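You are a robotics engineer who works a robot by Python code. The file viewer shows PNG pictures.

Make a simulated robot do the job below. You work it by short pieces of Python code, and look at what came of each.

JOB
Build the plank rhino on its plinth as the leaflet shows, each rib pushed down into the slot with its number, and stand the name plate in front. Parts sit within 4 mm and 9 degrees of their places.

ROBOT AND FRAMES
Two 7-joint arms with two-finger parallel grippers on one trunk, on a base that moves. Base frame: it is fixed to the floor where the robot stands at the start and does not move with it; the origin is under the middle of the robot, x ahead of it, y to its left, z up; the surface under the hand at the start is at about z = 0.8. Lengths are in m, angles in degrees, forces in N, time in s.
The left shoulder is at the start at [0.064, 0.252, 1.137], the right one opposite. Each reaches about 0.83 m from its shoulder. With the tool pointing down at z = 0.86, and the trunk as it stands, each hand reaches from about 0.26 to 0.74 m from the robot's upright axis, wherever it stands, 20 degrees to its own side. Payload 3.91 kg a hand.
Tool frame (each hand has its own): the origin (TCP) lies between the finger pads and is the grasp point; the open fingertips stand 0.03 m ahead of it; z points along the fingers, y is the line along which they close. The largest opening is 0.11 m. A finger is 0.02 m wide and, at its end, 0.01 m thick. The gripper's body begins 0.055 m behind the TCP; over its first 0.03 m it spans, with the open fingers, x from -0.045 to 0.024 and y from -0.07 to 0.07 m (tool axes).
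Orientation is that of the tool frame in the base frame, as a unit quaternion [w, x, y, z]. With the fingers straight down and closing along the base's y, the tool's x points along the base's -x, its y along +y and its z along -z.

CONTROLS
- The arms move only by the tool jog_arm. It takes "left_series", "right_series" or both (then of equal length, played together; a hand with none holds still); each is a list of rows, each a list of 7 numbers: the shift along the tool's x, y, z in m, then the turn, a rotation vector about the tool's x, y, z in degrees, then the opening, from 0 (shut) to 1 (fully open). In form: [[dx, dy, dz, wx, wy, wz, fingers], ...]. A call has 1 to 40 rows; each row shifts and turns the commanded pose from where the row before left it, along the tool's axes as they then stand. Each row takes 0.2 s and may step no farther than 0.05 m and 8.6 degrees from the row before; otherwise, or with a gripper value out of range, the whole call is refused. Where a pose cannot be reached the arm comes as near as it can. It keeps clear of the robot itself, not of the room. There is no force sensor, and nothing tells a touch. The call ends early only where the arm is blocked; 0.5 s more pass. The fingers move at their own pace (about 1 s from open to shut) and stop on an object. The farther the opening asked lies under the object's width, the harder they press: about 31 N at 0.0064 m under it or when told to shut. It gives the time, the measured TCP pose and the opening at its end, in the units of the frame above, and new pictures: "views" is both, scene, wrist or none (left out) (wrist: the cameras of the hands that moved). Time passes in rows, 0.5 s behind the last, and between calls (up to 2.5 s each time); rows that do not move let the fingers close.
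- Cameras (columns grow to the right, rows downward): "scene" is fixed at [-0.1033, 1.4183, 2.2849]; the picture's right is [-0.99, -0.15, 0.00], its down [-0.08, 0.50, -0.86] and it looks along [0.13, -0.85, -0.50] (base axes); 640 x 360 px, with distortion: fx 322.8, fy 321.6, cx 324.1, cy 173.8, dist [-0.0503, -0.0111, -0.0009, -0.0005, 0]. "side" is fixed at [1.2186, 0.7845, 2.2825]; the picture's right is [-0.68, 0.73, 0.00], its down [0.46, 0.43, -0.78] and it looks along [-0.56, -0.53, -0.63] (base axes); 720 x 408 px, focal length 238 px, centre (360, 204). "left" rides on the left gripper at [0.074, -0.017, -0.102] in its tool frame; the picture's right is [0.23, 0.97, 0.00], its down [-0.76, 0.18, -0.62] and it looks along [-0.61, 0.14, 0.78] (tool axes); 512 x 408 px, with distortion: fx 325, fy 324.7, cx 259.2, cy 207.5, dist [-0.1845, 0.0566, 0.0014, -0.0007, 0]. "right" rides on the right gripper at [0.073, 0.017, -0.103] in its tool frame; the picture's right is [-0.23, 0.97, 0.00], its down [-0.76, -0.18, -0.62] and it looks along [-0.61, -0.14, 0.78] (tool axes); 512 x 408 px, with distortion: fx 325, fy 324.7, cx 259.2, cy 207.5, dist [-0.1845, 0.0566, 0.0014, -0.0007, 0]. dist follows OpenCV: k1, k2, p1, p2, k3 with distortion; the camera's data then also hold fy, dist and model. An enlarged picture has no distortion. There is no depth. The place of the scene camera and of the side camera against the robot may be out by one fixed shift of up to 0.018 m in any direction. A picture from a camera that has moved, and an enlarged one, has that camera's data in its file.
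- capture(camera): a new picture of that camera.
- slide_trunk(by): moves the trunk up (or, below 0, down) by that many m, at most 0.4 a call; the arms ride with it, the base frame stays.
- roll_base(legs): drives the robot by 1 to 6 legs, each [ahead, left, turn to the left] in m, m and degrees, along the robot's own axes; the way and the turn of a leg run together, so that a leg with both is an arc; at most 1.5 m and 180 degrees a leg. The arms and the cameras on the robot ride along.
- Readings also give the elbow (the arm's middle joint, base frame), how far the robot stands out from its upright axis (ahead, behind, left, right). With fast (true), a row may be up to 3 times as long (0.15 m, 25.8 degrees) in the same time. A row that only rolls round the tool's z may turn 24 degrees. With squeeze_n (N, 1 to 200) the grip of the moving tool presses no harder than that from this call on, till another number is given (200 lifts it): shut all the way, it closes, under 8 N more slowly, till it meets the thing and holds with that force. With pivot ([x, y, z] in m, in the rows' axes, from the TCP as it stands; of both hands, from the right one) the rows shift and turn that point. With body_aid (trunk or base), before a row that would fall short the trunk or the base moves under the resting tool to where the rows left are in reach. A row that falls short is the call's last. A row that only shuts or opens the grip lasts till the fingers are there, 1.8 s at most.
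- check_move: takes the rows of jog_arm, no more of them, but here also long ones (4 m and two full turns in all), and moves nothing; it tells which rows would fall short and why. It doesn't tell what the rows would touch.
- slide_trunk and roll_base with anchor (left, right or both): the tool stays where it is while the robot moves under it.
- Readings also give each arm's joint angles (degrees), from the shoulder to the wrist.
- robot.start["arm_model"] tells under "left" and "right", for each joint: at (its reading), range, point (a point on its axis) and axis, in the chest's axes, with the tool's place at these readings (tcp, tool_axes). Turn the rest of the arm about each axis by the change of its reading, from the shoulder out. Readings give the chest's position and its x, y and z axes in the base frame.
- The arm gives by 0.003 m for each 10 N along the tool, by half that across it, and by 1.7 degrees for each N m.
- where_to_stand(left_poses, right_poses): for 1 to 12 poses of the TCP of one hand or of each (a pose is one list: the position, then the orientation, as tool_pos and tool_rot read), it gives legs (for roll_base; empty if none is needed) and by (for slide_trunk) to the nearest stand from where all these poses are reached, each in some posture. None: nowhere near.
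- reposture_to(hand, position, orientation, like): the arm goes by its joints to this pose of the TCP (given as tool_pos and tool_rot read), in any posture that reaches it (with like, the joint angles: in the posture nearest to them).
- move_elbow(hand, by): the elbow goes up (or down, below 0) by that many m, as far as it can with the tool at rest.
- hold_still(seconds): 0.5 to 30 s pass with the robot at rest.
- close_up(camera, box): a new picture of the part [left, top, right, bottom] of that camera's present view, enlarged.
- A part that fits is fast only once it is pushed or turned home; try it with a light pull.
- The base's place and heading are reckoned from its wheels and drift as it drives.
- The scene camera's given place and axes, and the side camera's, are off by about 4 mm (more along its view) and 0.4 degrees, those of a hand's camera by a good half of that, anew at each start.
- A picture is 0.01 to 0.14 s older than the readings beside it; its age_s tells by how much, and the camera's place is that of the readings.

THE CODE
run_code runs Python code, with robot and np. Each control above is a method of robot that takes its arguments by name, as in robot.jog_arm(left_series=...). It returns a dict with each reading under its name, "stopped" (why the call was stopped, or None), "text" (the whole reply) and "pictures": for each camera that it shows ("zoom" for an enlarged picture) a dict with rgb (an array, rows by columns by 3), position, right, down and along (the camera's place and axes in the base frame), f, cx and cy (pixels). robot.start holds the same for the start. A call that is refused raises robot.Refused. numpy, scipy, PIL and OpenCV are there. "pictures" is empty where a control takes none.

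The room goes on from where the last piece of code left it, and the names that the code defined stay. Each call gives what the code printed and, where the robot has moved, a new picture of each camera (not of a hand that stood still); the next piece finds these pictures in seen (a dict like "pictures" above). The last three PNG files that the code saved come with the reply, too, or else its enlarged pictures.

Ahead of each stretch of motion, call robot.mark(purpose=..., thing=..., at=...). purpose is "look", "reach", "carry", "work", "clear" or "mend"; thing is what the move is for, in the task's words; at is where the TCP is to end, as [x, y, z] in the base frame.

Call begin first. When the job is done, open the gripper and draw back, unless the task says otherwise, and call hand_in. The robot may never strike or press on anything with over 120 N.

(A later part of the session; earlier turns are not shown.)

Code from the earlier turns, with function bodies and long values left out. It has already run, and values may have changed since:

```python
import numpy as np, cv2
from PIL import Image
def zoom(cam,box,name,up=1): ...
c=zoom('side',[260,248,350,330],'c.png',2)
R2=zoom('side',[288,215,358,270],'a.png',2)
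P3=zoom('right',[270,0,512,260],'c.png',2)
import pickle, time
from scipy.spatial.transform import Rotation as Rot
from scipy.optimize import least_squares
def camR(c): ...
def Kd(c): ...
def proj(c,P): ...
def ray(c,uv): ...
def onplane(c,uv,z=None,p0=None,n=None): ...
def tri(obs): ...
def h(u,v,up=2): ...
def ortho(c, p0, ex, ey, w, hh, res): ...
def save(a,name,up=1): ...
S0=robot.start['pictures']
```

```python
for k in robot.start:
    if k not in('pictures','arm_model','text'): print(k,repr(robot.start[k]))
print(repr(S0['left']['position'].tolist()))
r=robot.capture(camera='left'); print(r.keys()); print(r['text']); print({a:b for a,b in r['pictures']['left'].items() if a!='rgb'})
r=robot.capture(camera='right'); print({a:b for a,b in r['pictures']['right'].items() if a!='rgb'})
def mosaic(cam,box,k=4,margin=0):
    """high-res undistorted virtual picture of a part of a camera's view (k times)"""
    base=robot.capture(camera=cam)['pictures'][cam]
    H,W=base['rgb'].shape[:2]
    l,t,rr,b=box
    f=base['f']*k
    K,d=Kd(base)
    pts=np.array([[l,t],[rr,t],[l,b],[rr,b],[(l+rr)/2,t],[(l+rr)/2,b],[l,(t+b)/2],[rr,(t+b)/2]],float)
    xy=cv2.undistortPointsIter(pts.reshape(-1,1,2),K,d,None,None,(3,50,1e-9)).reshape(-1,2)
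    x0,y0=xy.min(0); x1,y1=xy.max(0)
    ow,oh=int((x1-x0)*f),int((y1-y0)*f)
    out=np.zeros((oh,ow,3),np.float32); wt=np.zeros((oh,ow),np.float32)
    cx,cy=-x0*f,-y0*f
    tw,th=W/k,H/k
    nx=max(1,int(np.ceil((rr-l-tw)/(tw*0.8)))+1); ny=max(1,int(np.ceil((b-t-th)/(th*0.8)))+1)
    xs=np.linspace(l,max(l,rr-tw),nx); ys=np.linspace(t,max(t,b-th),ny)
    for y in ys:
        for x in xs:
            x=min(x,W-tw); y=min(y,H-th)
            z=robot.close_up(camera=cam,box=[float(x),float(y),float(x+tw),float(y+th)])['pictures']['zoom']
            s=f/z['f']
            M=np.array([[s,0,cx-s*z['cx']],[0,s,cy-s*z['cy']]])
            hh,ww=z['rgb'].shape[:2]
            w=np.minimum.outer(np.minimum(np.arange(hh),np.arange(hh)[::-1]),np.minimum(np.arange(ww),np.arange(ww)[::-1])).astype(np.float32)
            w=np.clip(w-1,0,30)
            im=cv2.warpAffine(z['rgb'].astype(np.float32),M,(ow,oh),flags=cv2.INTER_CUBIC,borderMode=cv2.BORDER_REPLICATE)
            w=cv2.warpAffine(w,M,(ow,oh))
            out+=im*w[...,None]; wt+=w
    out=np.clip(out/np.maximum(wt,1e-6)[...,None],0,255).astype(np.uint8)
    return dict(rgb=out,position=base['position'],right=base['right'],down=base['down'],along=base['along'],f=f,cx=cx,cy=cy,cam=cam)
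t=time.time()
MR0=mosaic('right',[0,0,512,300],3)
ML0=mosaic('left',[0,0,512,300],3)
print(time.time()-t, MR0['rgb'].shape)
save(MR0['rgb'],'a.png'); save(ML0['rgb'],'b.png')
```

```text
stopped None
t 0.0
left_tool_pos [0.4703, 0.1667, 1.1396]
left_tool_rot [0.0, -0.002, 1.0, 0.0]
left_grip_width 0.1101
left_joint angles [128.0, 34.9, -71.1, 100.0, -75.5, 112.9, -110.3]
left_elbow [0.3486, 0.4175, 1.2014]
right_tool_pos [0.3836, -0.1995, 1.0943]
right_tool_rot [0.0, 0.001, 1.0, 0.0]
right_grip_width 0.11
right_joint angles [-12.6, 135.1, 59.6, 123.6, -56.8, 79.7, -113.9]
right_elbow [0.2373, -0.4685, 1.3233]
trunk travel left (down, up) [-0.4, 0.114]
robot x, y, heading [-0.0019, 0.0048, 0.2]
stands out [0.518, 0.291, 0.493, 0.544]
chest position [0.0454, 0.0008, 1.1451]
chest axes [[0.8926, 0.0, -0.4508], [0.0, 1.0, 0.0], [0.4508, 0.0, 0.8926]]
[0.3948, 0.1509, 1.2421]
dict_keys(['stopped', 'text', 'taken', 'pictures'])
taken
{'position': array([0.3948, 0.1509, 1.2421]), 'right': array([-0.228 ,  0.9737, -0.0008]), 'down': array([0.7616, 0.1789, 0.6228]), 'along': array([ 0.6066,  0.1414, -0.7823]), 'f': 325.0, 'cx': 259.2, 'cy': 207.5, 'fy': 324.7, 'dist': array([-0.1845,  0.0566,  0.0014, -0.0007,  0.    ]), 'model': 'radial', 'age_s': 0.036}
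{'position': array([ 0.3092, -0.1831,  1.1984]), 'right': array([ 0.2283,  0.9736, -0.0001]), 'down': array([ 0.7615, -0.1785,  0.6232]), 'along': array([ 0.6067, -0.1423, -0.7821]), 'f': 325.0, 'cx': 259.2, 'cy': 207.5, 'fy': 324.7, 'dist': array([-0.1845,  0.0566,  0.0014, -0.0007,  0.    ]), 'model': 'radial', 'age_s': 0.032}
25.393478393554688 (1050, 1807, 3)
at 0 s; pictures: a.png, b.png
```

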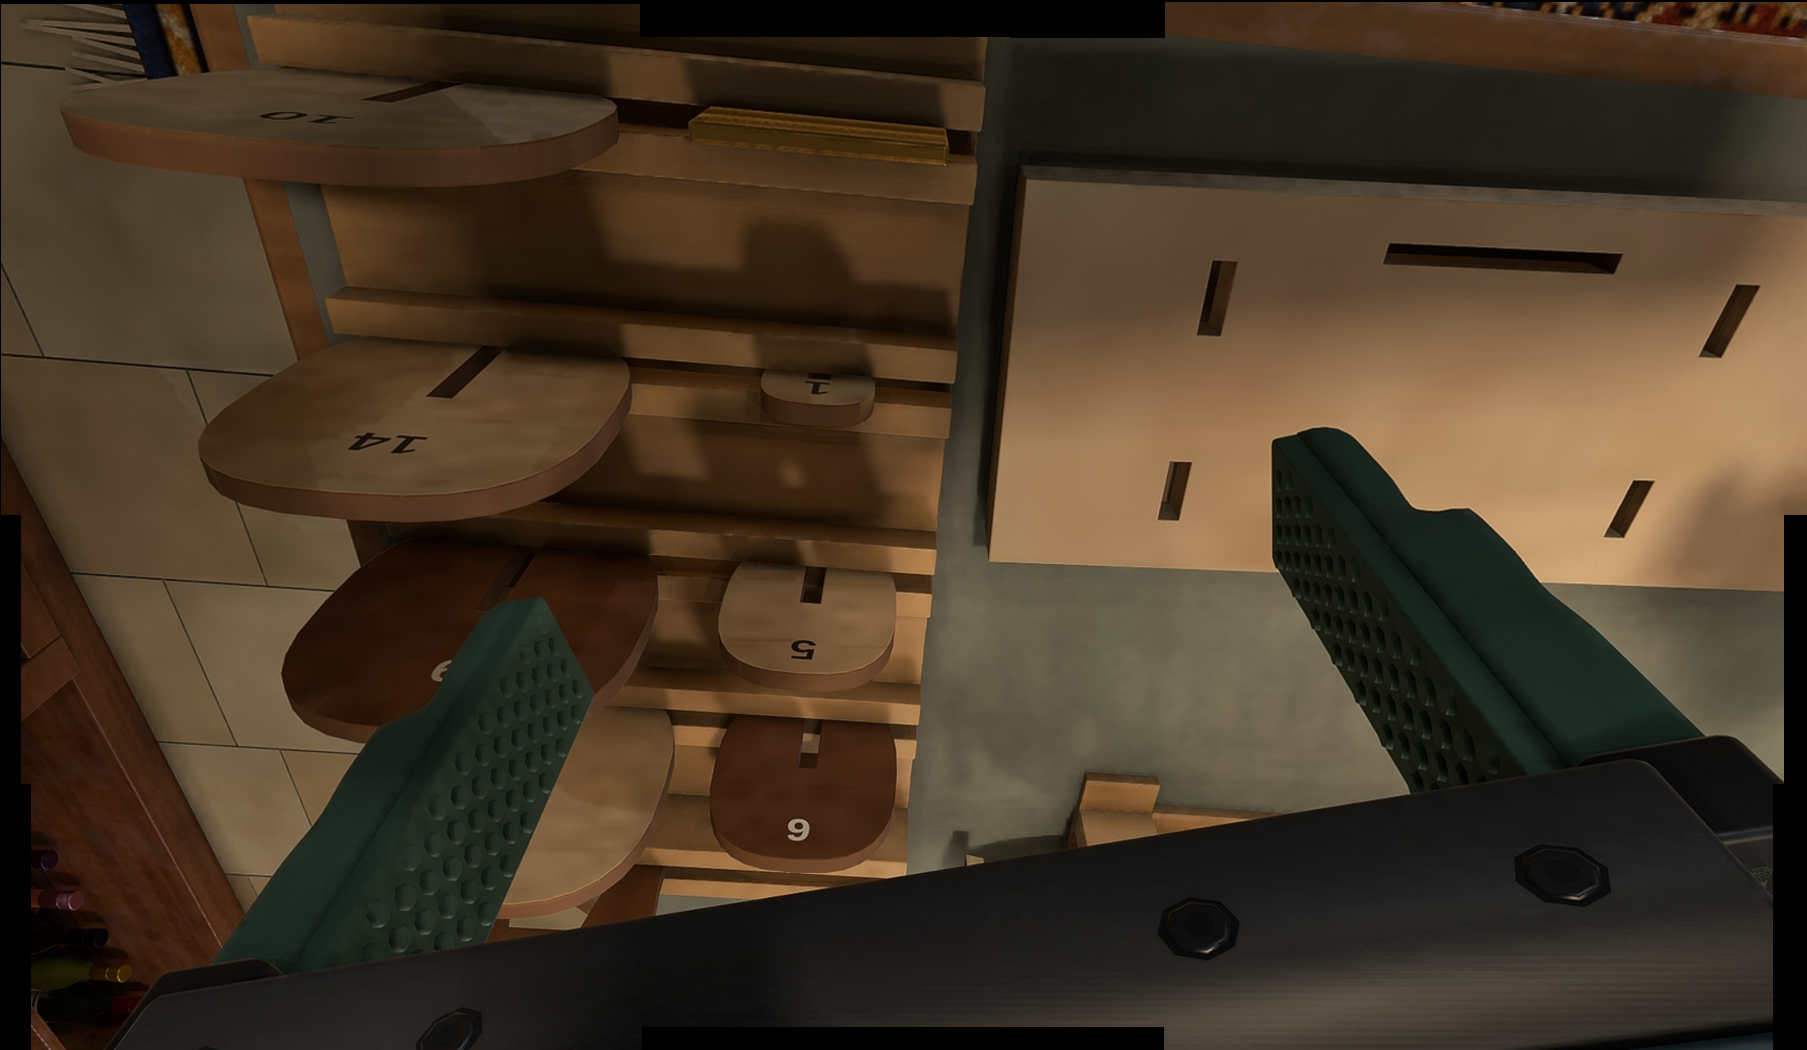

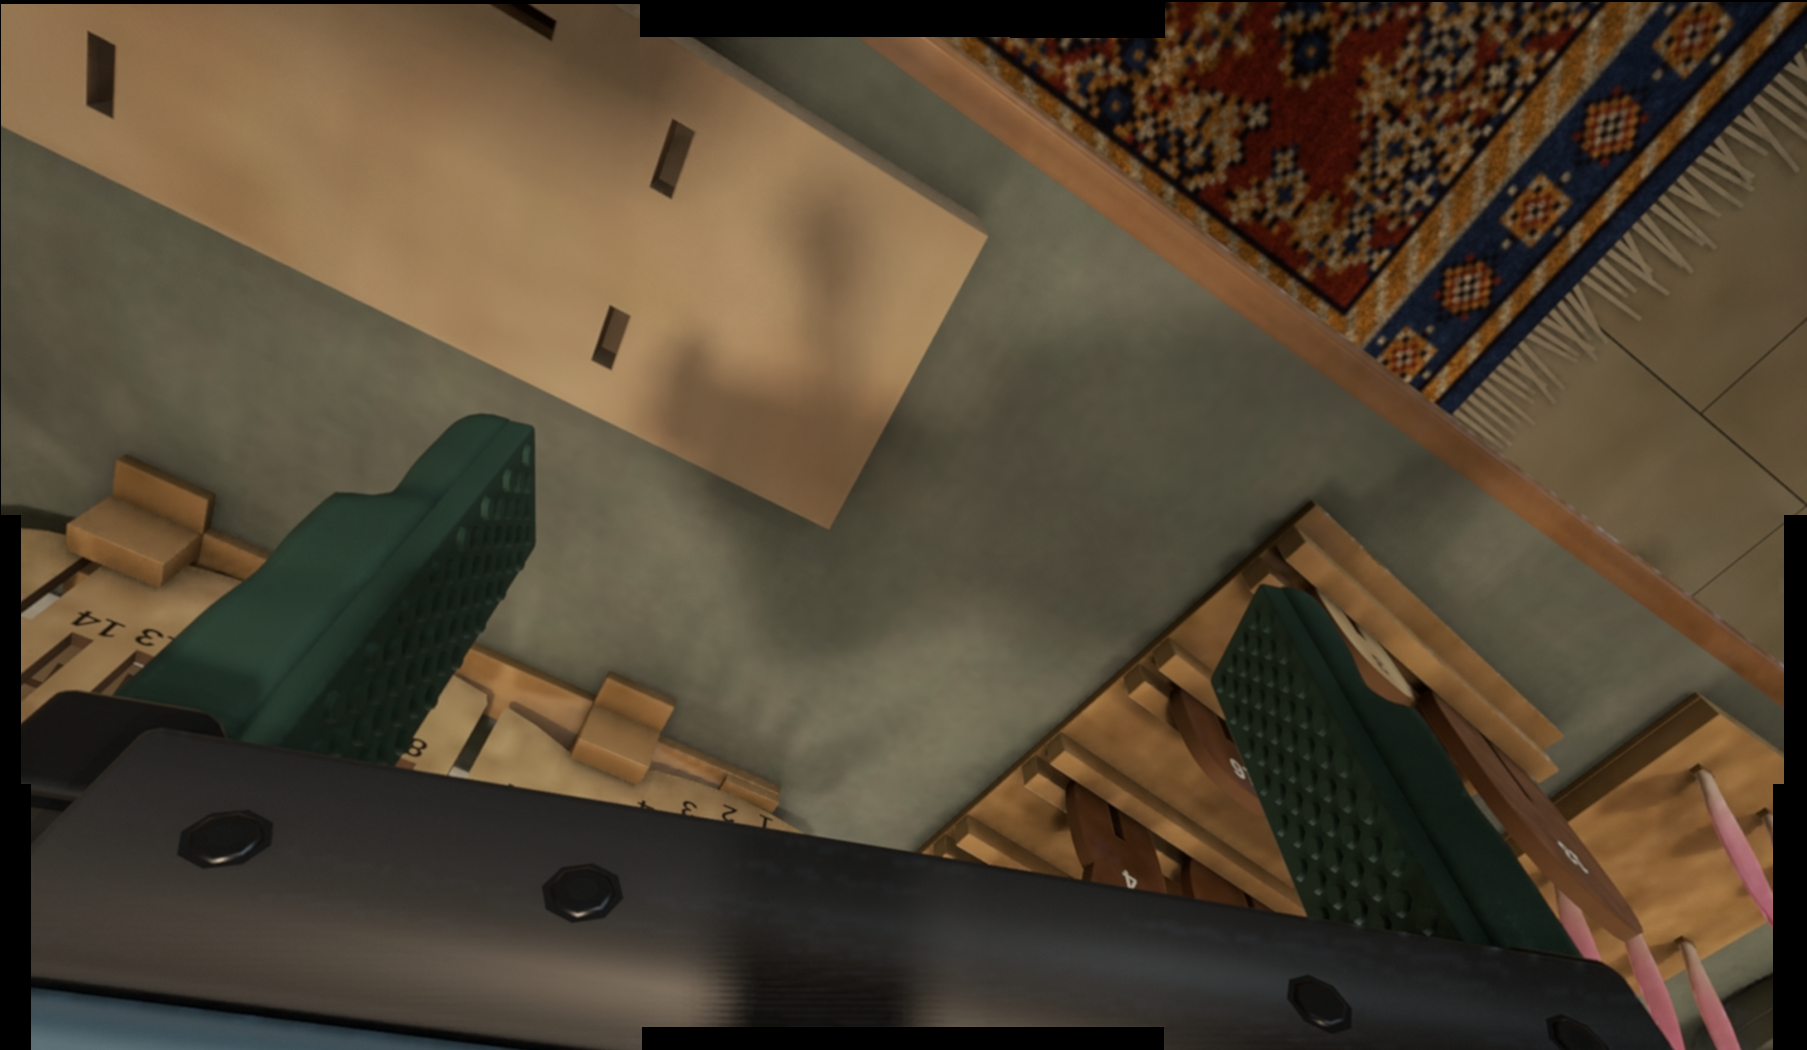

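```python
MS0=mosaic('scene',[140,180,330,345],6)
MD0=mosaic('side',[265,195,435,380],6)
save(MS0['rgb'],'a.png'); save(MD0['rgb'],'b.png')
print(MS0['rgb'].shape,MD0['rgb'].shape)
pickle.dump(dict(MS0=MS0,MD0=MD0,MR0=MR0,ML0=ML0),open('start.pkl','wb'))
```

```text
(1035, 1184, 3) (1110, 1020, 3)
at 0 s; pictures: a.png, b.png
```

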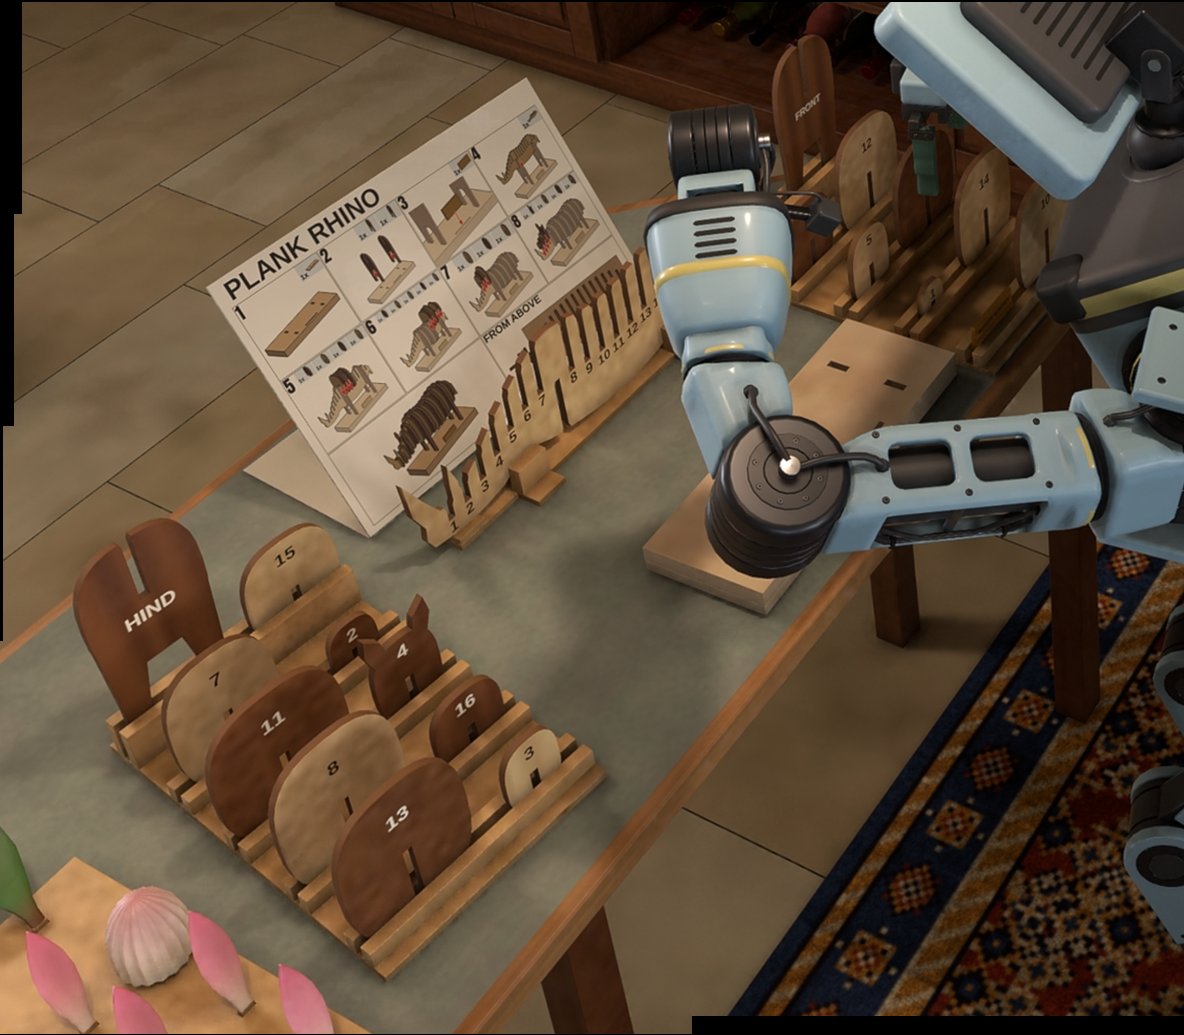

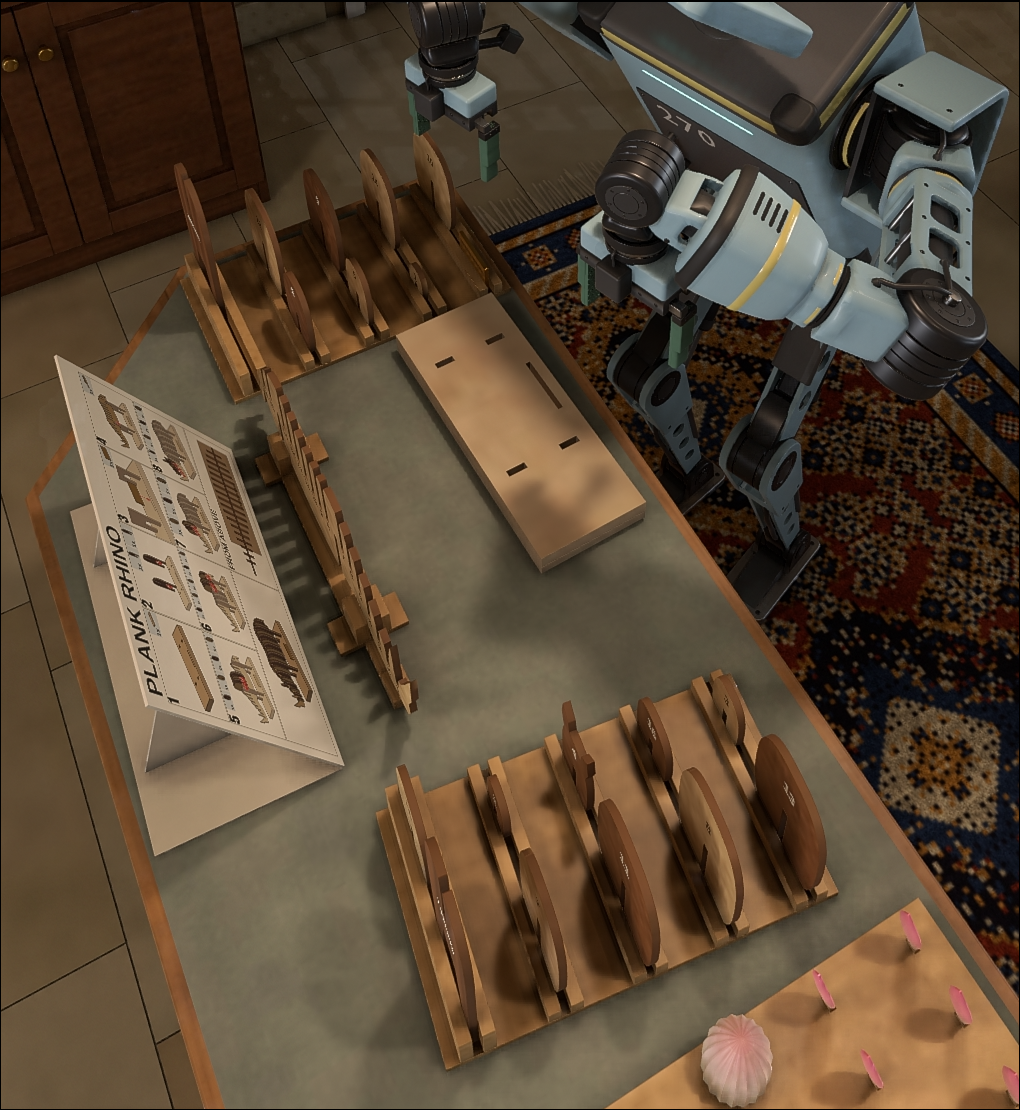

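```python
def crop(c,box,name=None,up=4,step=20,gain=1.0,pts=None):
    im=c['rgb'] if isinstance(c,dict) else c
    l,t,r,b=[int(v) for v in box]
    M=np.array([[up,0,-l*up],[0,up,-t*up]],float)
    a=cv2.warpAffine(im,M,((r-l)*up,(b-t)*up),flags=cv2.INTER_CUBIC)
    a=np.clip(255*(np.clip(a/255.*gain,0,1))**0.8,0,255).astype(np.uint8).copy()
    for x in range((l//step+1)*step,r,step):
        cv2.line(a,((x-l)*up,0),((x-l)*up,8),(0,255,255),1); cv2.putText(a,str(x),((x-l)*up-12,20),0,0.38,(0,255,255),1)
        for y in range((t//step+1)*step,b,step): cv2.circle(a,((x-l)*up,(y-t)*up),1,(0,255,255),-1)
    for y in range((t//step+1)*step,b,step):
        cv2.line(a,(0,(y-t)*up),(8,(y-t)*up),(0,255,255),1); cv2.putText(a,str(y),(10,(y-t)*up+4),0,0.38,(0,255,255),1)
    if pts is not None:
        for p in np.asarray(pts).reshape(-1,2):
            cv2.circle(a,(int(round((p[0]-l)*up)),int(round((p[1]-t)*up))),2,(255,0,0),-1)
    if name: save(a,name)
    return a
def montage(items,name,rad=12,up=7,cols=8,gain=1.3):
    tiles=[]
    for lab,c,(u,v) in items:
        M=np.array([[up,0,-(u-rad)*up],[0,up,-(v-rad)*up]],float)
        a=cv2.warpAffine(c['rgb'],M,(2*rad*up,2*rad*up),flags=cv2.INTER_CUBIC).astype(float)
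        a=np.clip(a*min(3,200/max(1,np.percentile(a,99))),0,255).astype(np.uint8).copy()
        m=rad*up
        for d in (1,-1):
            cv2.line(a,(m+d*5,m),(m+d*14,m),(0,255,255),1); cv2.line(a,(m,m+d*5),(m,m+d*14),(0,255,255),1)
        a[m,m]=(255,0,0)
        cv2.putText(a,lab,(2,12),0,0.42,(255,255,255),1)
        a[-1]=0;a[:,-1]=0
        tiles.append(a)
    while len(tiles)%cols: tiles.append(np.zeros_like(tiles[0]))
    save(np.vstack([np.hstack(tiles[i:i+cols]) for i in range(0,len(tiles),cols)]),name)
def subpix(c,uv,w=4):
    g=cv2.cvtColor(c['rgb'],cv2.COLOR_RGB2GRAY).astype(np.float32)
    p=cv2.cornerSubPix(g,np.array([[uv]],np.float32),(w,w),(-1,-1),(3,40,0.01))[0,0]
    return (float(p[0]),float(p[1])) if np.hypot(*(p-uv))<2.5 else uv
V={'R0':MR0,'L0':ML0,'S0':MS0,'D0':MD0}
OBS={
'plA':{'R0':(1026,180),'D0':(492,294),'S0':(955,352)},
'plB':{'R0':(990,561),'D0':(397,337),'S0':(848,319)},
'plC':{'L0':(829,528),'D0':(541,560),'S0':(643,547)},
'plD':{'L0':(988,237),'D0':(645,505),'S0':(765,594)},
'hn':{'R0':(1217,298),'D0':(494,339.5),'S0':(896.5,384.5)},
'hf':{'R0':(1175,491),'L0':(101,74),'D0':(444.5,361.5),'S0':(838,366.5)},
'fn':{'R0':(1729,321),'L0':(672,159),'D0':(569,443)},
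'ff':{'R0':(1629,509),'L0':(611,338),'D0':(516.5,469)},
'lfTL':{'S0':(207,288),'D0':(146,706)},
'lfTR':{'S0':(526,78),'D0':(56,355)},
'lfBL':{'S0':(370,537),'D0':(343,765)},
'lfBase':{'S0':(243,470),'D0':(155,855)},
'horn':{'S0':(397,485),'D0':(416,682)},
'rkNL':{'S0':(387,975),'D0':(837,891)},
'flw':{'S0':(76,857),'D0':(919,899),'L0':(1716,713)},
}
items=[(k+' '+v,V[v],uv) for k,o in OBS.items() for v,uv in o.items()]
montage(items,'a.png')
crop(MR0,[1120,220,1300,540],'b.png',4)
crop(MR0,[1360,220,1800,560],'c.png',3)
```

```text
at 0 s; pictures: a.png, b.png, c.png
```

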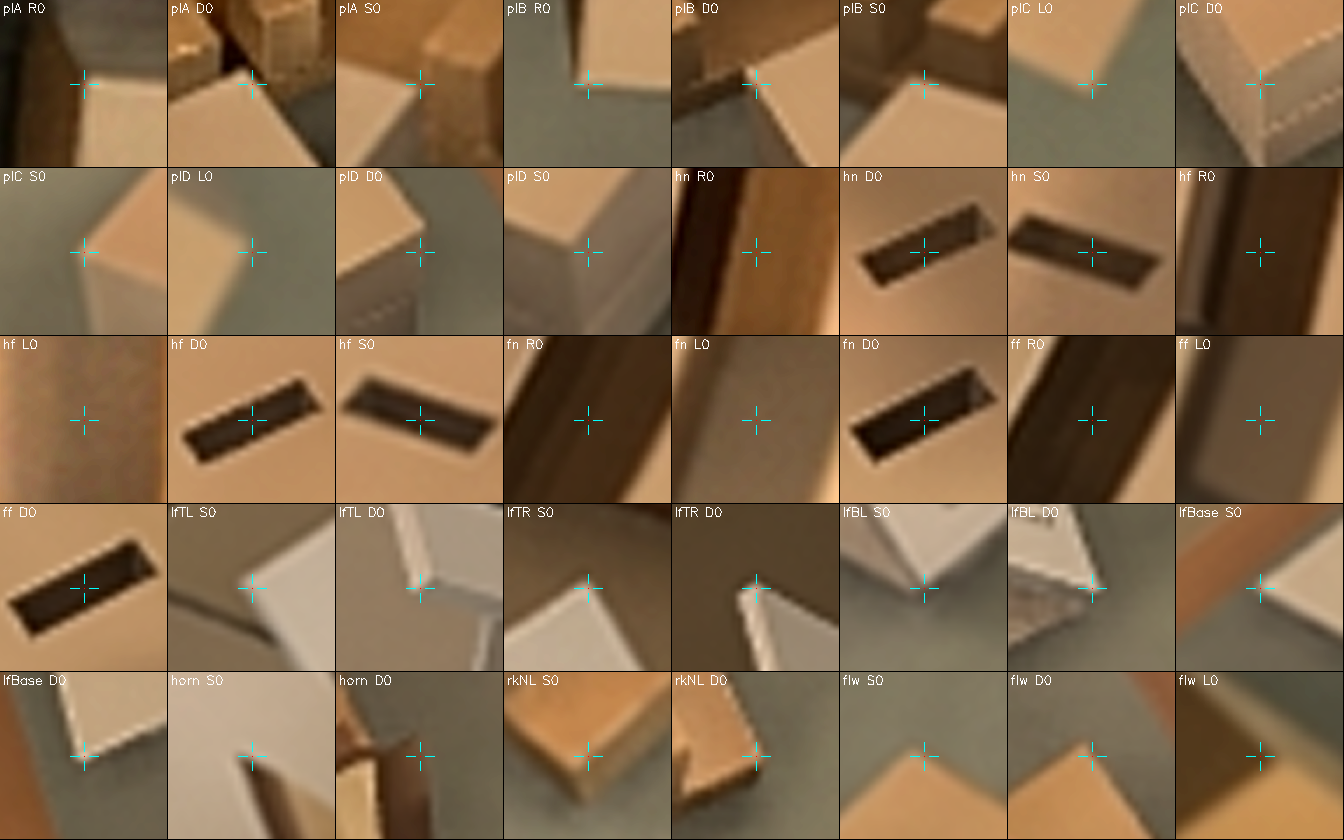

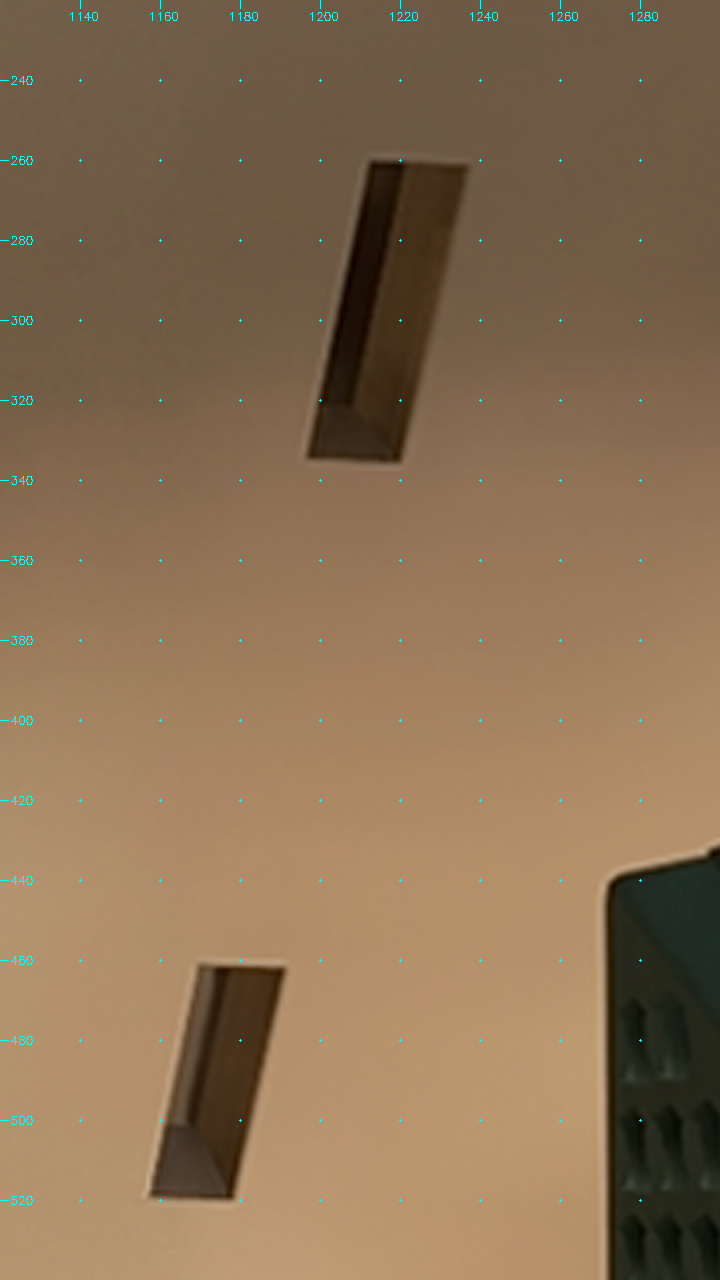

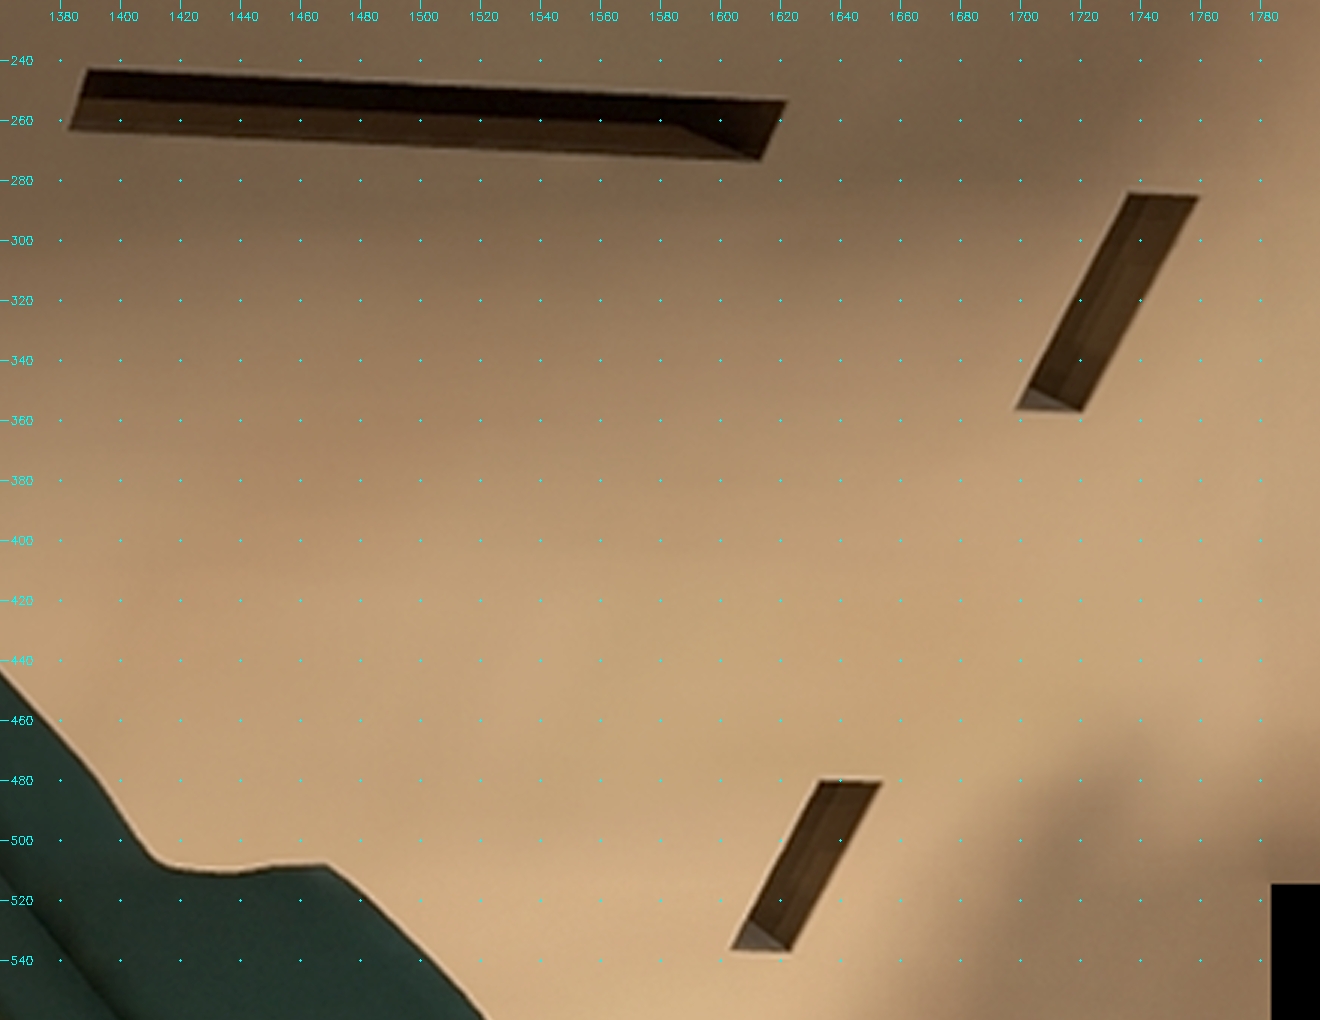

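```python
from scipy.ndimage import map_coordinates, gaussian_filter1d
def edgepts(c,p,q,srch=4,n=15,trim=0.15,sign=0):
    im=c['rgb'].astype(np.float32)
    p=np.array(p,float);q=np.array(q,float); d=(q-p)/np.linalg.norm(q-p); nn=np.array([-d[1],d[0]])
    s=np.arange(-srch-2,srch+2.01,0.25); out=[]
    for t in np.linspace(trim,1-trim,n):
        m=p+(q-p)*t
        prof=0
        for o in (-1,0,1):
            X=m+o*d+s[:,None]*nn
            prof=prof+np.stack([map_coordinates(im[...,k],[X[:,1],X[:,0]],order=1) for k in range(3)],1)
        g=gaussian_filter1d(prof,3,axis=0,order=1)
        gm=np.linalg.norm(g,axis=1) if sign==0 else sign*g.sum(1)
        gm[:8]=-1e9; gm[-8:]=-1e9
        i=np.argmax(gm)
        if 8<i<len(s)-9:
            di=0.5*(gm[i-1]-gm[i+1])/(gm[i-1]-2*gm[i]+gm[i+1]+1e-9)
            out.append(m+(s[i]+0.25*di)*nn)
    return np.array(out)
def fitline(P):
    for it in range(3):
        m=P.mean(0); d=np.linalg.svd(P-m)[2][0]; e=(P-m)@np.array([-d[1],d[0]])
        k=np.abs(e)<max(0.3,2*np.std(e))
        if k.sum()>=3: P=P[k]
    return m,d
def inter(l1,l2):
    t=np.linalg.solve(np.c_[l1[1],-l2[1]],l2[0]-l1[0]); return l1[0]+t[0]*l1[1]
def quad(c,Q,srch=2.5):
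    Q=np.array(Q,float)
    for it in range(2):
        L=[fitline(edgepts(c,Q[i],Q[(i+1)%4],srch,trim=0.22)) for i in range(4)]
        Q=np.array([inter(L[i-1],L[i]) for i in range(4)])
    return Q
def qc(Q):
    return inter((Q[0],Q[2]-Q[0]),(Q[1],Q[3]-Q[1]))
# corner order: near-right, near-left, far-left, far-right
QR={'hn':[(1212,260),(1237,261),(1220,335),(1197,334.5)],'hf':[(1170,461),(1191.5,462),(1178,519.5),(1157,519)],
'fn':[(1736,284),(1760,285),(1720.5,357),(1698,356)],'ff':[(1633,480),(1654,480.5),(1623.5,537),(1603.5,536)],
'np':[(1389,243),(1622,253),(1613,273.5),(1383,263)]}
QL={'hf':[(87,31),(115,45),(114,118),(86,104)],'fn':[(673,119),(695,132),(672,198),(650,186)],'ff':[(611,305),(630,315),(611,369),(591,359)]}
QR={k:quad(MR0,q) for k,q in QR.items()}; QL={k:quad(ML0,q,3) for k,q in QL.items()}
for k in QR:
    P=onplane(MR0,QR[k],z=0.835); print(k,P.mean(0),[round(1000*np.linalg.norm(P[i]-P[i-1]),2) for i in range(4)])
for k in QL:
    P=onplane(ML0,QL[k],z=0.835); print(k,P.mean(0),[round(1000*np.linalg.norm(P[i]-P[i-1]),2) for i in range(4)])
def toolpose(r,hand):
    q=r[hand+'_tool_rot']; return np.array(r[hand+'_tool_pos']),Rot.from_quat([q[1],q[2],q[3],q[0]]).as_matrix()
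for hand,M,nm in(('right',MR0,'a.png'),('left',ML0,'b.png')):
    p,R=toolpose(robot.start,hand)
    T=np.array([[x,y,z] for x in(-.01,.01) for y in(-.055,.055) for z in(.03,.02,.01,0,-.01,-.02)])
    uv=proj(M,p+T@R.T)
    print(hand,R.T@(M['position']-p),camR(M)@R)
    crop(M,[380,380,1500,900],nm,up=1,step=100,pts=uv,gain=1.5)
```

```text
hn [ 0.4242 -0.1007  0.835 ] [np.float64(24.64), np.float64(8.65), np.float64(24.76), np.float64(8.59)]
hf [ 0.4936 -0.1199  0.835 ] [np.float64(24.61), np.float64(8.59), np.float64(24.75), np.float64(8.57)]
fn [0.4736 0.0764 0.835 ] [np.float64(24.62), np.float64(8.56), np.float64(24.68), np.float64(8.45)]
ff [0.5431 0.0573 0.835 ] [np.float64(24.62), np.float64(8.45), np.float64(24.8), np.float64(8.43)]
np [ 0.4334 -0.0048  0.835 ] [np.float64(6.52), np.float64(80.92), np.float64(6.51), np.float64(80.84)]
hf [ 0.4896 -0.1167  0.835 ] [np.float64(24.28), np.float64(8.34), np.float64(24.22), np.float64(8.44)]
fn [0.4699 0.0782 0.835 ] [np.float64(24.3), np.float64(8.5), np.float64(24.34), np.float64(8.4)]
ff [0.5386 0.059  0.835 ] [np.float64(24.14), np.float64(8.48), np.float64(24.26), np.float64(8.26)]
right [ 0.0744  0.0163 -0.1041] [[-0.2263  0.974   0.0001]
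 [-0.7618 -0.177  -0.6232]
 [-0.607  -0.1411  0.7821]]
left [ 0.0756 -0.0155 -0.1025] [[ 0.2241  0.9746  0.0008]
 [-0.7623  0.1758 -0.6229]
 [-0.6072  0.139   0.7823]]
at 0 s; pictures: a.png, b.png
```

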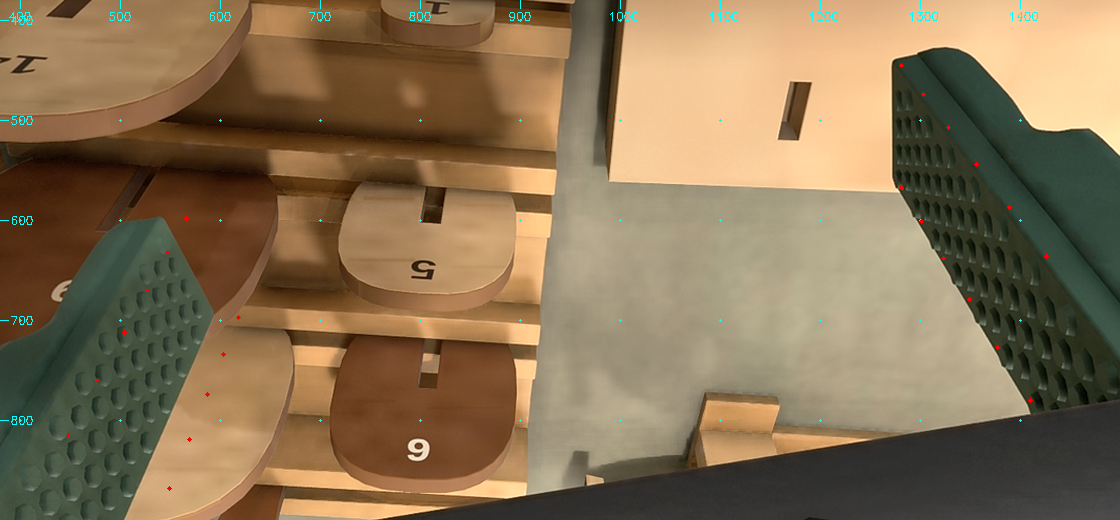

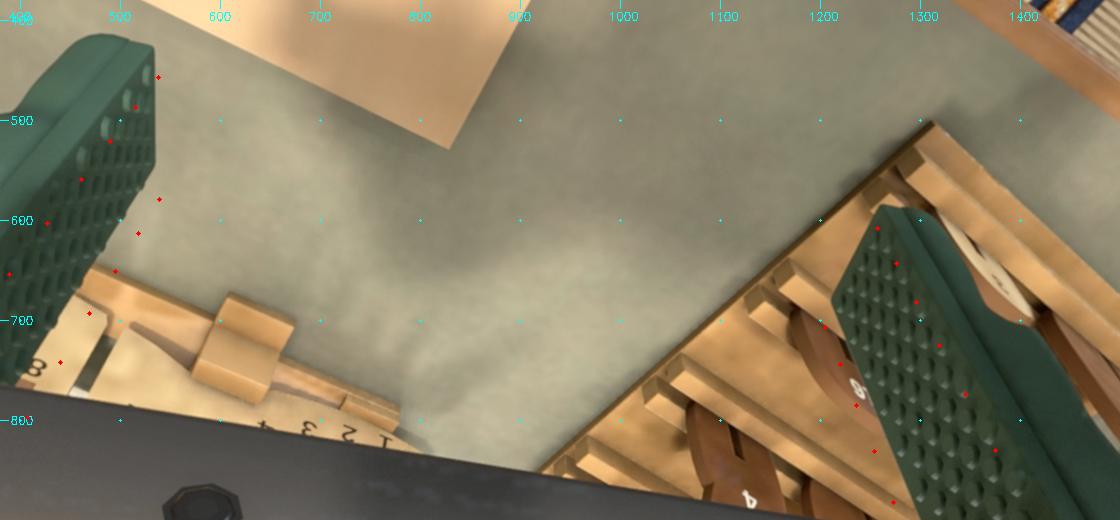

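```python
a1=crop(MR0,[280,570,640,980],None,2,gain=2.5); a2=crop(MR0,[1240,400,1600,810],None,2,gain=2.5)
save(np.hstack([a1,a2]),'a.png')
a1=crop(ML0,[210,390,570,800],None,2,gain=2.5); a2=crop(ML0,[1180,560,1540,970],None,2,gain=2.5)
save(np.hstack([a1,a2]),'b.png')
a1=crop(MD0,[390,0,540,190],None,4,gain=1.5); a2=crop(MD0,[570,190,720,380],None,4,gain=1.5)
save(np.hstack([a1,a2]),'c.png')
```

```text
at 0 s; pictures: a.png, b.png, c.png
```

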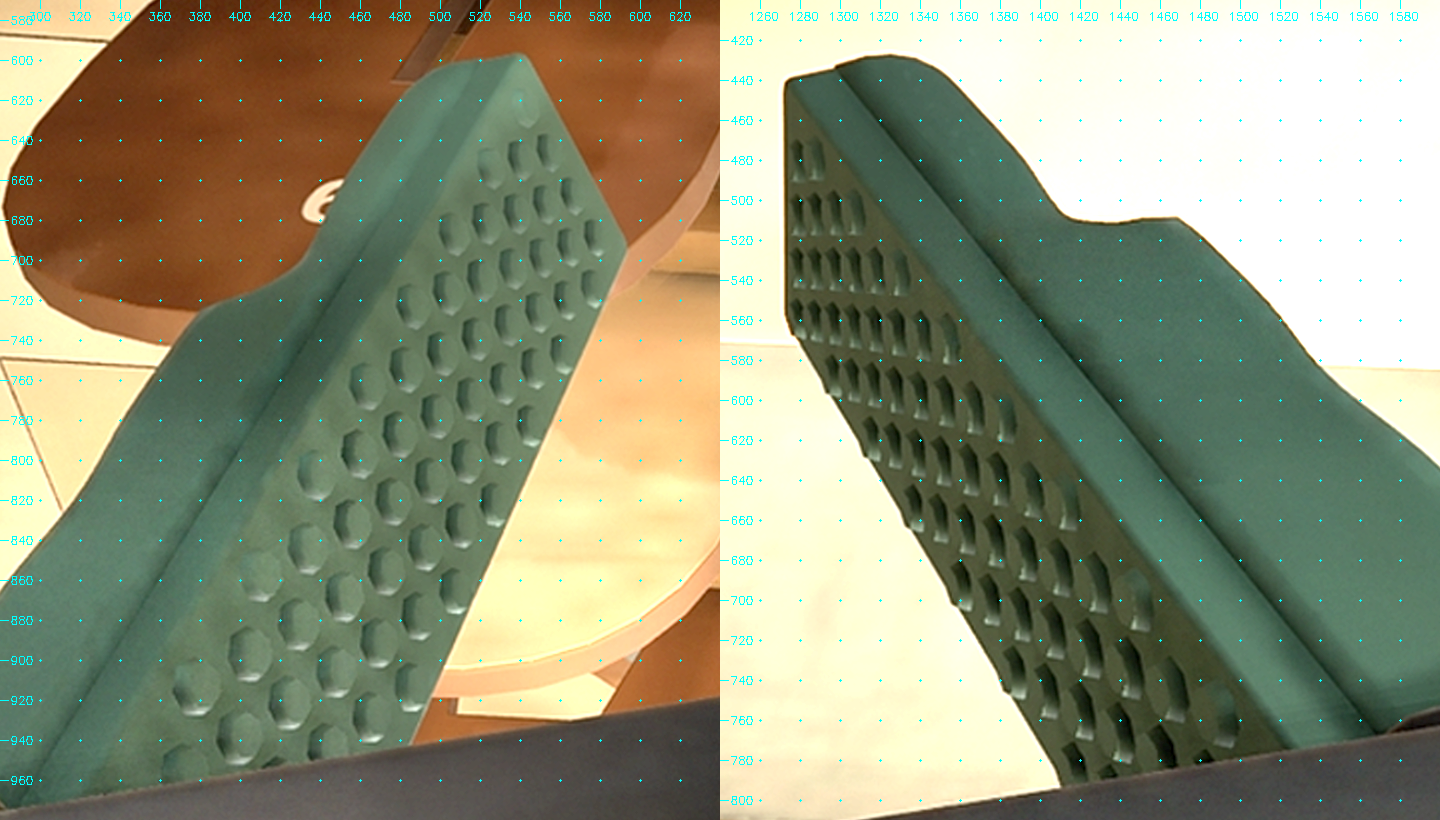

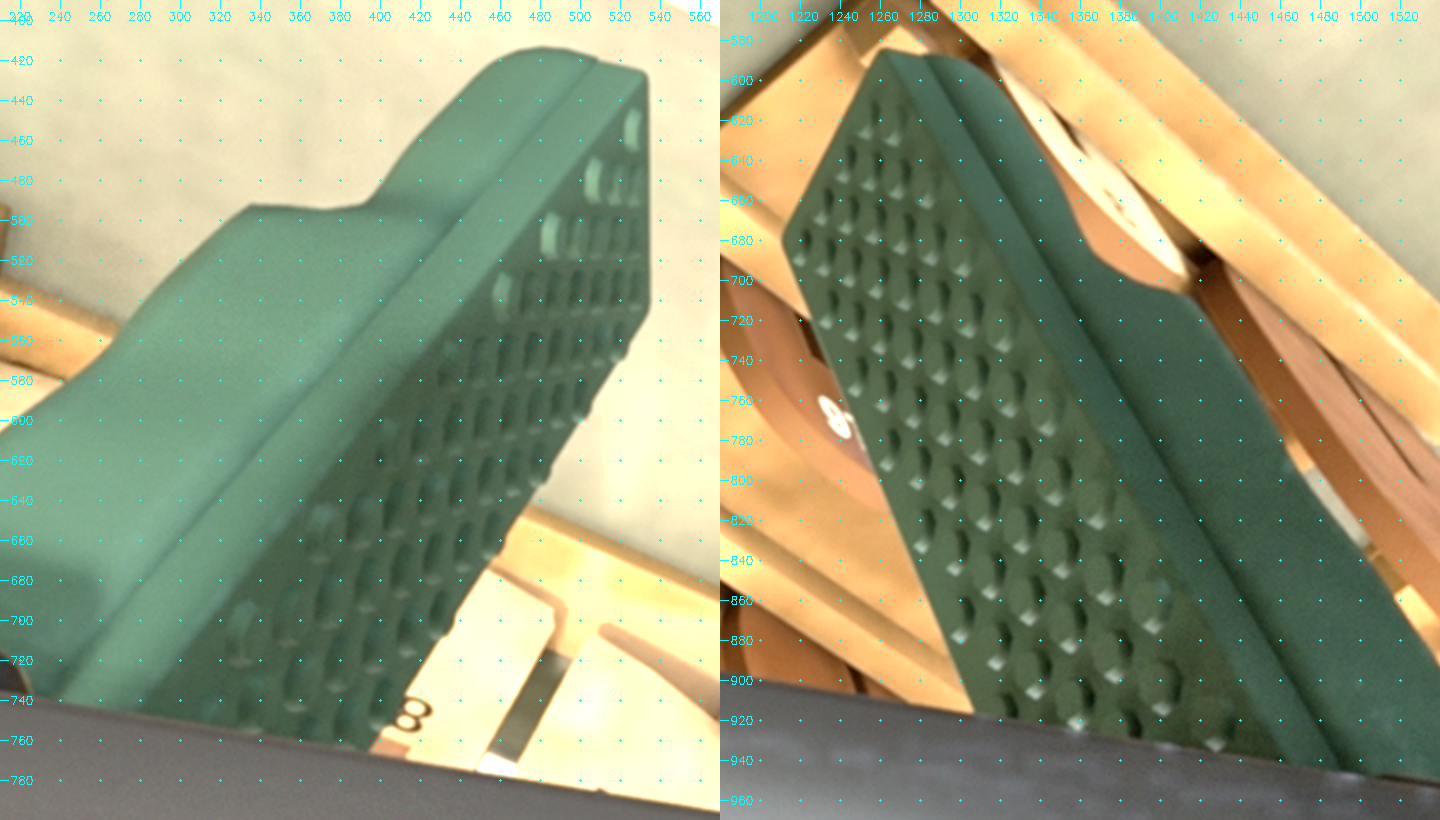

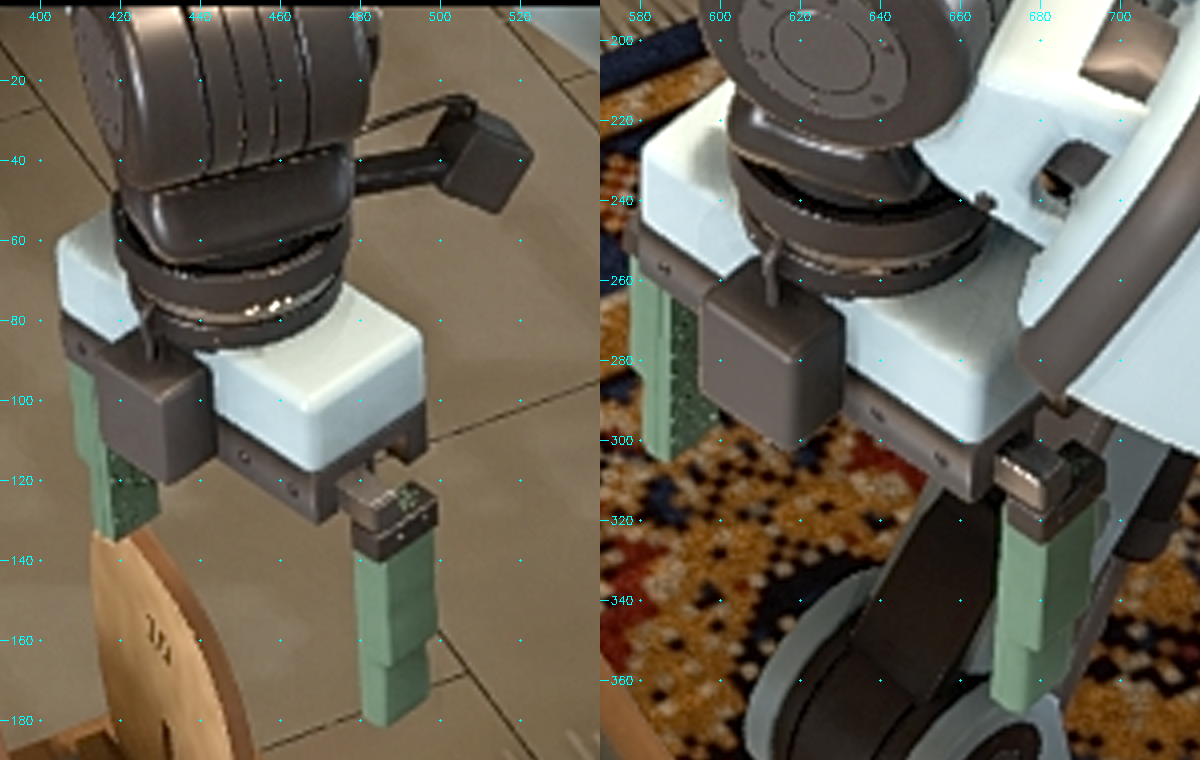

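```python
def blobc(c,uv,rad=60):
    # centre of a screw head from its dark rim (ellipse fit)
    g=cv2.GaussianBlur(cv2.cvtColor(c['rgb'],cv2.COLOR_RGB2GRAY).astype(np.float32),(0,0),1.2)
    uv=np.array(uv,float); P=[]
    for a in np.linspace(0,2*np.pi,72,endpoint=False):
        d=np.array([np.cos(a),np.sin(a)]); s=np.arange(rad,15,-0.5)
        X=uv+s[:,None]*d; v=map_coordinates(g,[X[:,1],X[:,0]],order=1,mode='nearest')
        gr=np.gradient(v); i=np.argmin(gr); P.append(X[i])
    e=cv2.fitEllipse(np.array(P,np.float32)); return e[0]
SC={('R','so',1):(1562,875),('R','si',1):(1198,929),('L','so',-1):(225,839),('L','si',-1):(582,892),('L','si',1):(1319,1003)}
for k,uv in SC.items(): print(k,uv,blobc(MR0 if k[0]=='R' else ML0,uv,52))
TP={('R','a',-1):(542,596),('R','a',1):(1272,438.5),('L','a',-1):(534.5,424.5),('L','a',1):(1261,583.5),
('R','b',-1):(594,692),('R','b',1):(1272.5,563),('L','b',-1):(535,546),('L','b',1):(1210.5,680),
('R','c',-1):(381,724),('R','c',1):(1469,508.5),('L','c',-1):(335,492),('L','c',1):(1414,706)}
TP.update(SC); TP[('R','si',-1)]=(449,1031)
TL=[('R','far',-1,[(594,692),(486,942)]),('L','far',1,[(1210.5,680),(1307,917)]),
    ('R','near',1,[(1273,440),(1527,774)]),('L','near',-1,[(534,426),(283,746)]),('R','near',-1,[(542,596),(322,958)]),('L','near',1,[(1261,583.5),(1468,942)])]
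BL={'R':edgepts(MR0,(600,921),(1550,772),6,30),'L':edgepts(ML0,(300,748),(1500,946),6,30)}
for k in BL:
    m,d=fitline(BL[k]); print(k,m,d,np.abs((BL[k]-m)@[-d[1],d[0]]).round(1)); BL[k]=[m-400*d,m+400*d]
NOMR={'R':np.array([[-0.2283,0.9736,0],[-0.7615,-0.1785,-0.6232],[-0.6067,-0.1423,0.7821]]),'L':np.array([[0.228,0.9737,0],[-0.7616,0.1785,-0.6230],[-0.6066,0.142,0.7822]])}
NOMP={'R':np.array([0.0735,0.017,-0.103]),'L':np.array([0.0745,-0.0165,-0.102])}
def mk(c,p,Rm): 
    d=dict(c); d['position']=p; d['right'],d['down'],d['along']=Rm; return d
def toolcams(x):
    return {k:mk(MR0 if k=='R' else ML0,NOMP[k]+x[6*i:6*i+3],NOMR[k]@Rot.from_rotvec(x[6*i+3:6*i+6]).as_matrix().T) for i,k in enumerate('RL')}
def linedist(c,P0,P1,uv):
    a,b=proj(c,np.array([P0,P1])); d=(b-a)/np.linalg.norm(b-a); return (np.array(uv)-a)@np.array([-d[1],d[0]])
def res(x):
    C=toolcams(x); w,y0,zt=x[12:15]
    PT={'a':np.array([w,y0,zt]),'b':np.array([-w,y0,zt]),'c':x[15:18],'so':np.array([x[18],x[19],x[21]]),'si':np.array([x[18],x[20],x[21]])}
    r=[]
    for (k,n,s),uv in TP.items(): r+=list((proj(C[k],PT[n]*[1,s,1])-uv)/1.0)
    for k,n,s,uvs in TL:
        xx=w if n=='near' else -w
        r.append(linedist(C[k],[xx,s*y0,0.03],[xx,s*y0,-0.03],uvs[1])/1.5)
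    for k in BL: r+=list(linedist(C[k],[x[22],-.03,x[23]],[x[22],.03,x[23]],BL[k])/0.5)
    r+=list(x[0:3]/0.002)+list(x[6:9]/0.002)+list(x[3:6]/0.003)+list(x[9:12]/0.003)
    r+=[(w-0.01)/0.0005,(y0-0.0555)/0.0004,(zt-0.03)/0.0004,(x[22]-0.02)/0.01,(x[23]+0.055)/0.01]
    return np.array(r)
x0=np.r_[np.zeros(12),0.01,0.0555,0.03,0.01,0.07,0.01,0.02,0.05,0.025,-0.06,0.02,-0.055]
sol=least_squares(res,x0,x_scale=0.001); x=sol.x
print(x[:3]*1e3,np.degrees(x[3:6]),x[6:9]*1e3,np.degrees(x[9:12]),x[12:]*1e3); print(sol.fun.round(1))
print(np.sqrt(np.diag(np.linalg.inv(sol.jac.T@sol.jac)))*1e3)
TC=toolcams(x)
for k in TC: print(k,TC[k]['position'],camR(TC[k]))
```

```text
('R', 'so', 1) (1562, 875) (1558.5362548828125, 872.7147827148438)
('R', 'si', 1) (1198, 929) (1195.9674072265625, 926.04541015625)
('L', 'so', -1) (225, 839) (222.38914489746094, 834.5396728515625)
('L', 'si', -1) (582, 892) (579.0376586914062, 888.4520874023438)
('L', 'si', 1) (1319, 1003) (1316.775146484375, 1000.5498657226562)
R [1090.8906  845.1741] [ 0.9872 -0.1592] [0.2 0.  0.1 0.  0.3 6.7 1.5 0.1 0.2 0.1 0.  0.2 0.1 0.3 1.3 0.  0.  0.  0.  0.  0.  0.  0.2 0.1 0.1 0.1 0.  0.  0.1 0.1]
L [899.5779 849.5583] [0.9867 0.1626] [0.  1.1 0.  0.1 0.  0.  0.7 5.  0.  0.  0.  0.1 0.  0.1 0.1 0.3 0.2 6.4 0.1 0.  0.1 0.2 0.  0.1 0.1 0.1 0.3 6.1 0.1]
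[-2.0042  2.0272  0.3856] [ 0.2067  0.2776 -0.0813] [-2.4904  0.7686 -2.6658] [-0.1811 -0.0895  0.0124] [  9.7745  55.5141  30.0916   9.6016  69.6126   1.5825  22.4394  46.317   25.4028 -62.7883  23.1872 -55.2228]
[-0.9 -1.   0.2  0.5  0.   0.3  0.5 -1.7  0.3  2.1  0.3 -1.8  0.5  0.7 -0.4  0.6  0.9 -0.7  0.3 -0.3  0.6 -0.6  0.9  1.9  0.2 -1.1  0.  -2.4  0.4 -0.1  0.3
  0.4 -0.  -0.3  0.4  3.9 -1.3  0.7 -2.4 -2.9  0.8 -2.2  1.9 -1.6 -1.   1.1 -1.   1.   0.2 -1.2  0.4 -1.3  1.2  1.6 -0.5 -1.1 -0.5  0.1 -0.5  0.   0.2  0.3
 -0. ]
[0.4436 0.2394 0.8125 1.0754 1.494  1.0936 0.446  0.2053 0.8228 0.9562 1.4945 0.9768 0.0767 0.3174 0.389  0.2933 0.4989 0.6259 0.3582 0.3789 0.2216 0.6727
 2.4761 2.5237]
R [ 0.0715  0.019  -0.1026] [[-0.2269  0.9739  0.0046]
 [-0.7647 -0.1752 -0.6201]
 [-0.6031 -0.1442  0.7845]]
L [ 0.072  -0.0157 -0.1047] [[ 0.2278  0.9737 -0.0027]
 [-0.7607  0.1763 -0.6248]
 [-0.6078  0.1444  0.7808]]
at 0 s; pictures: none, as the robot has not moved
```

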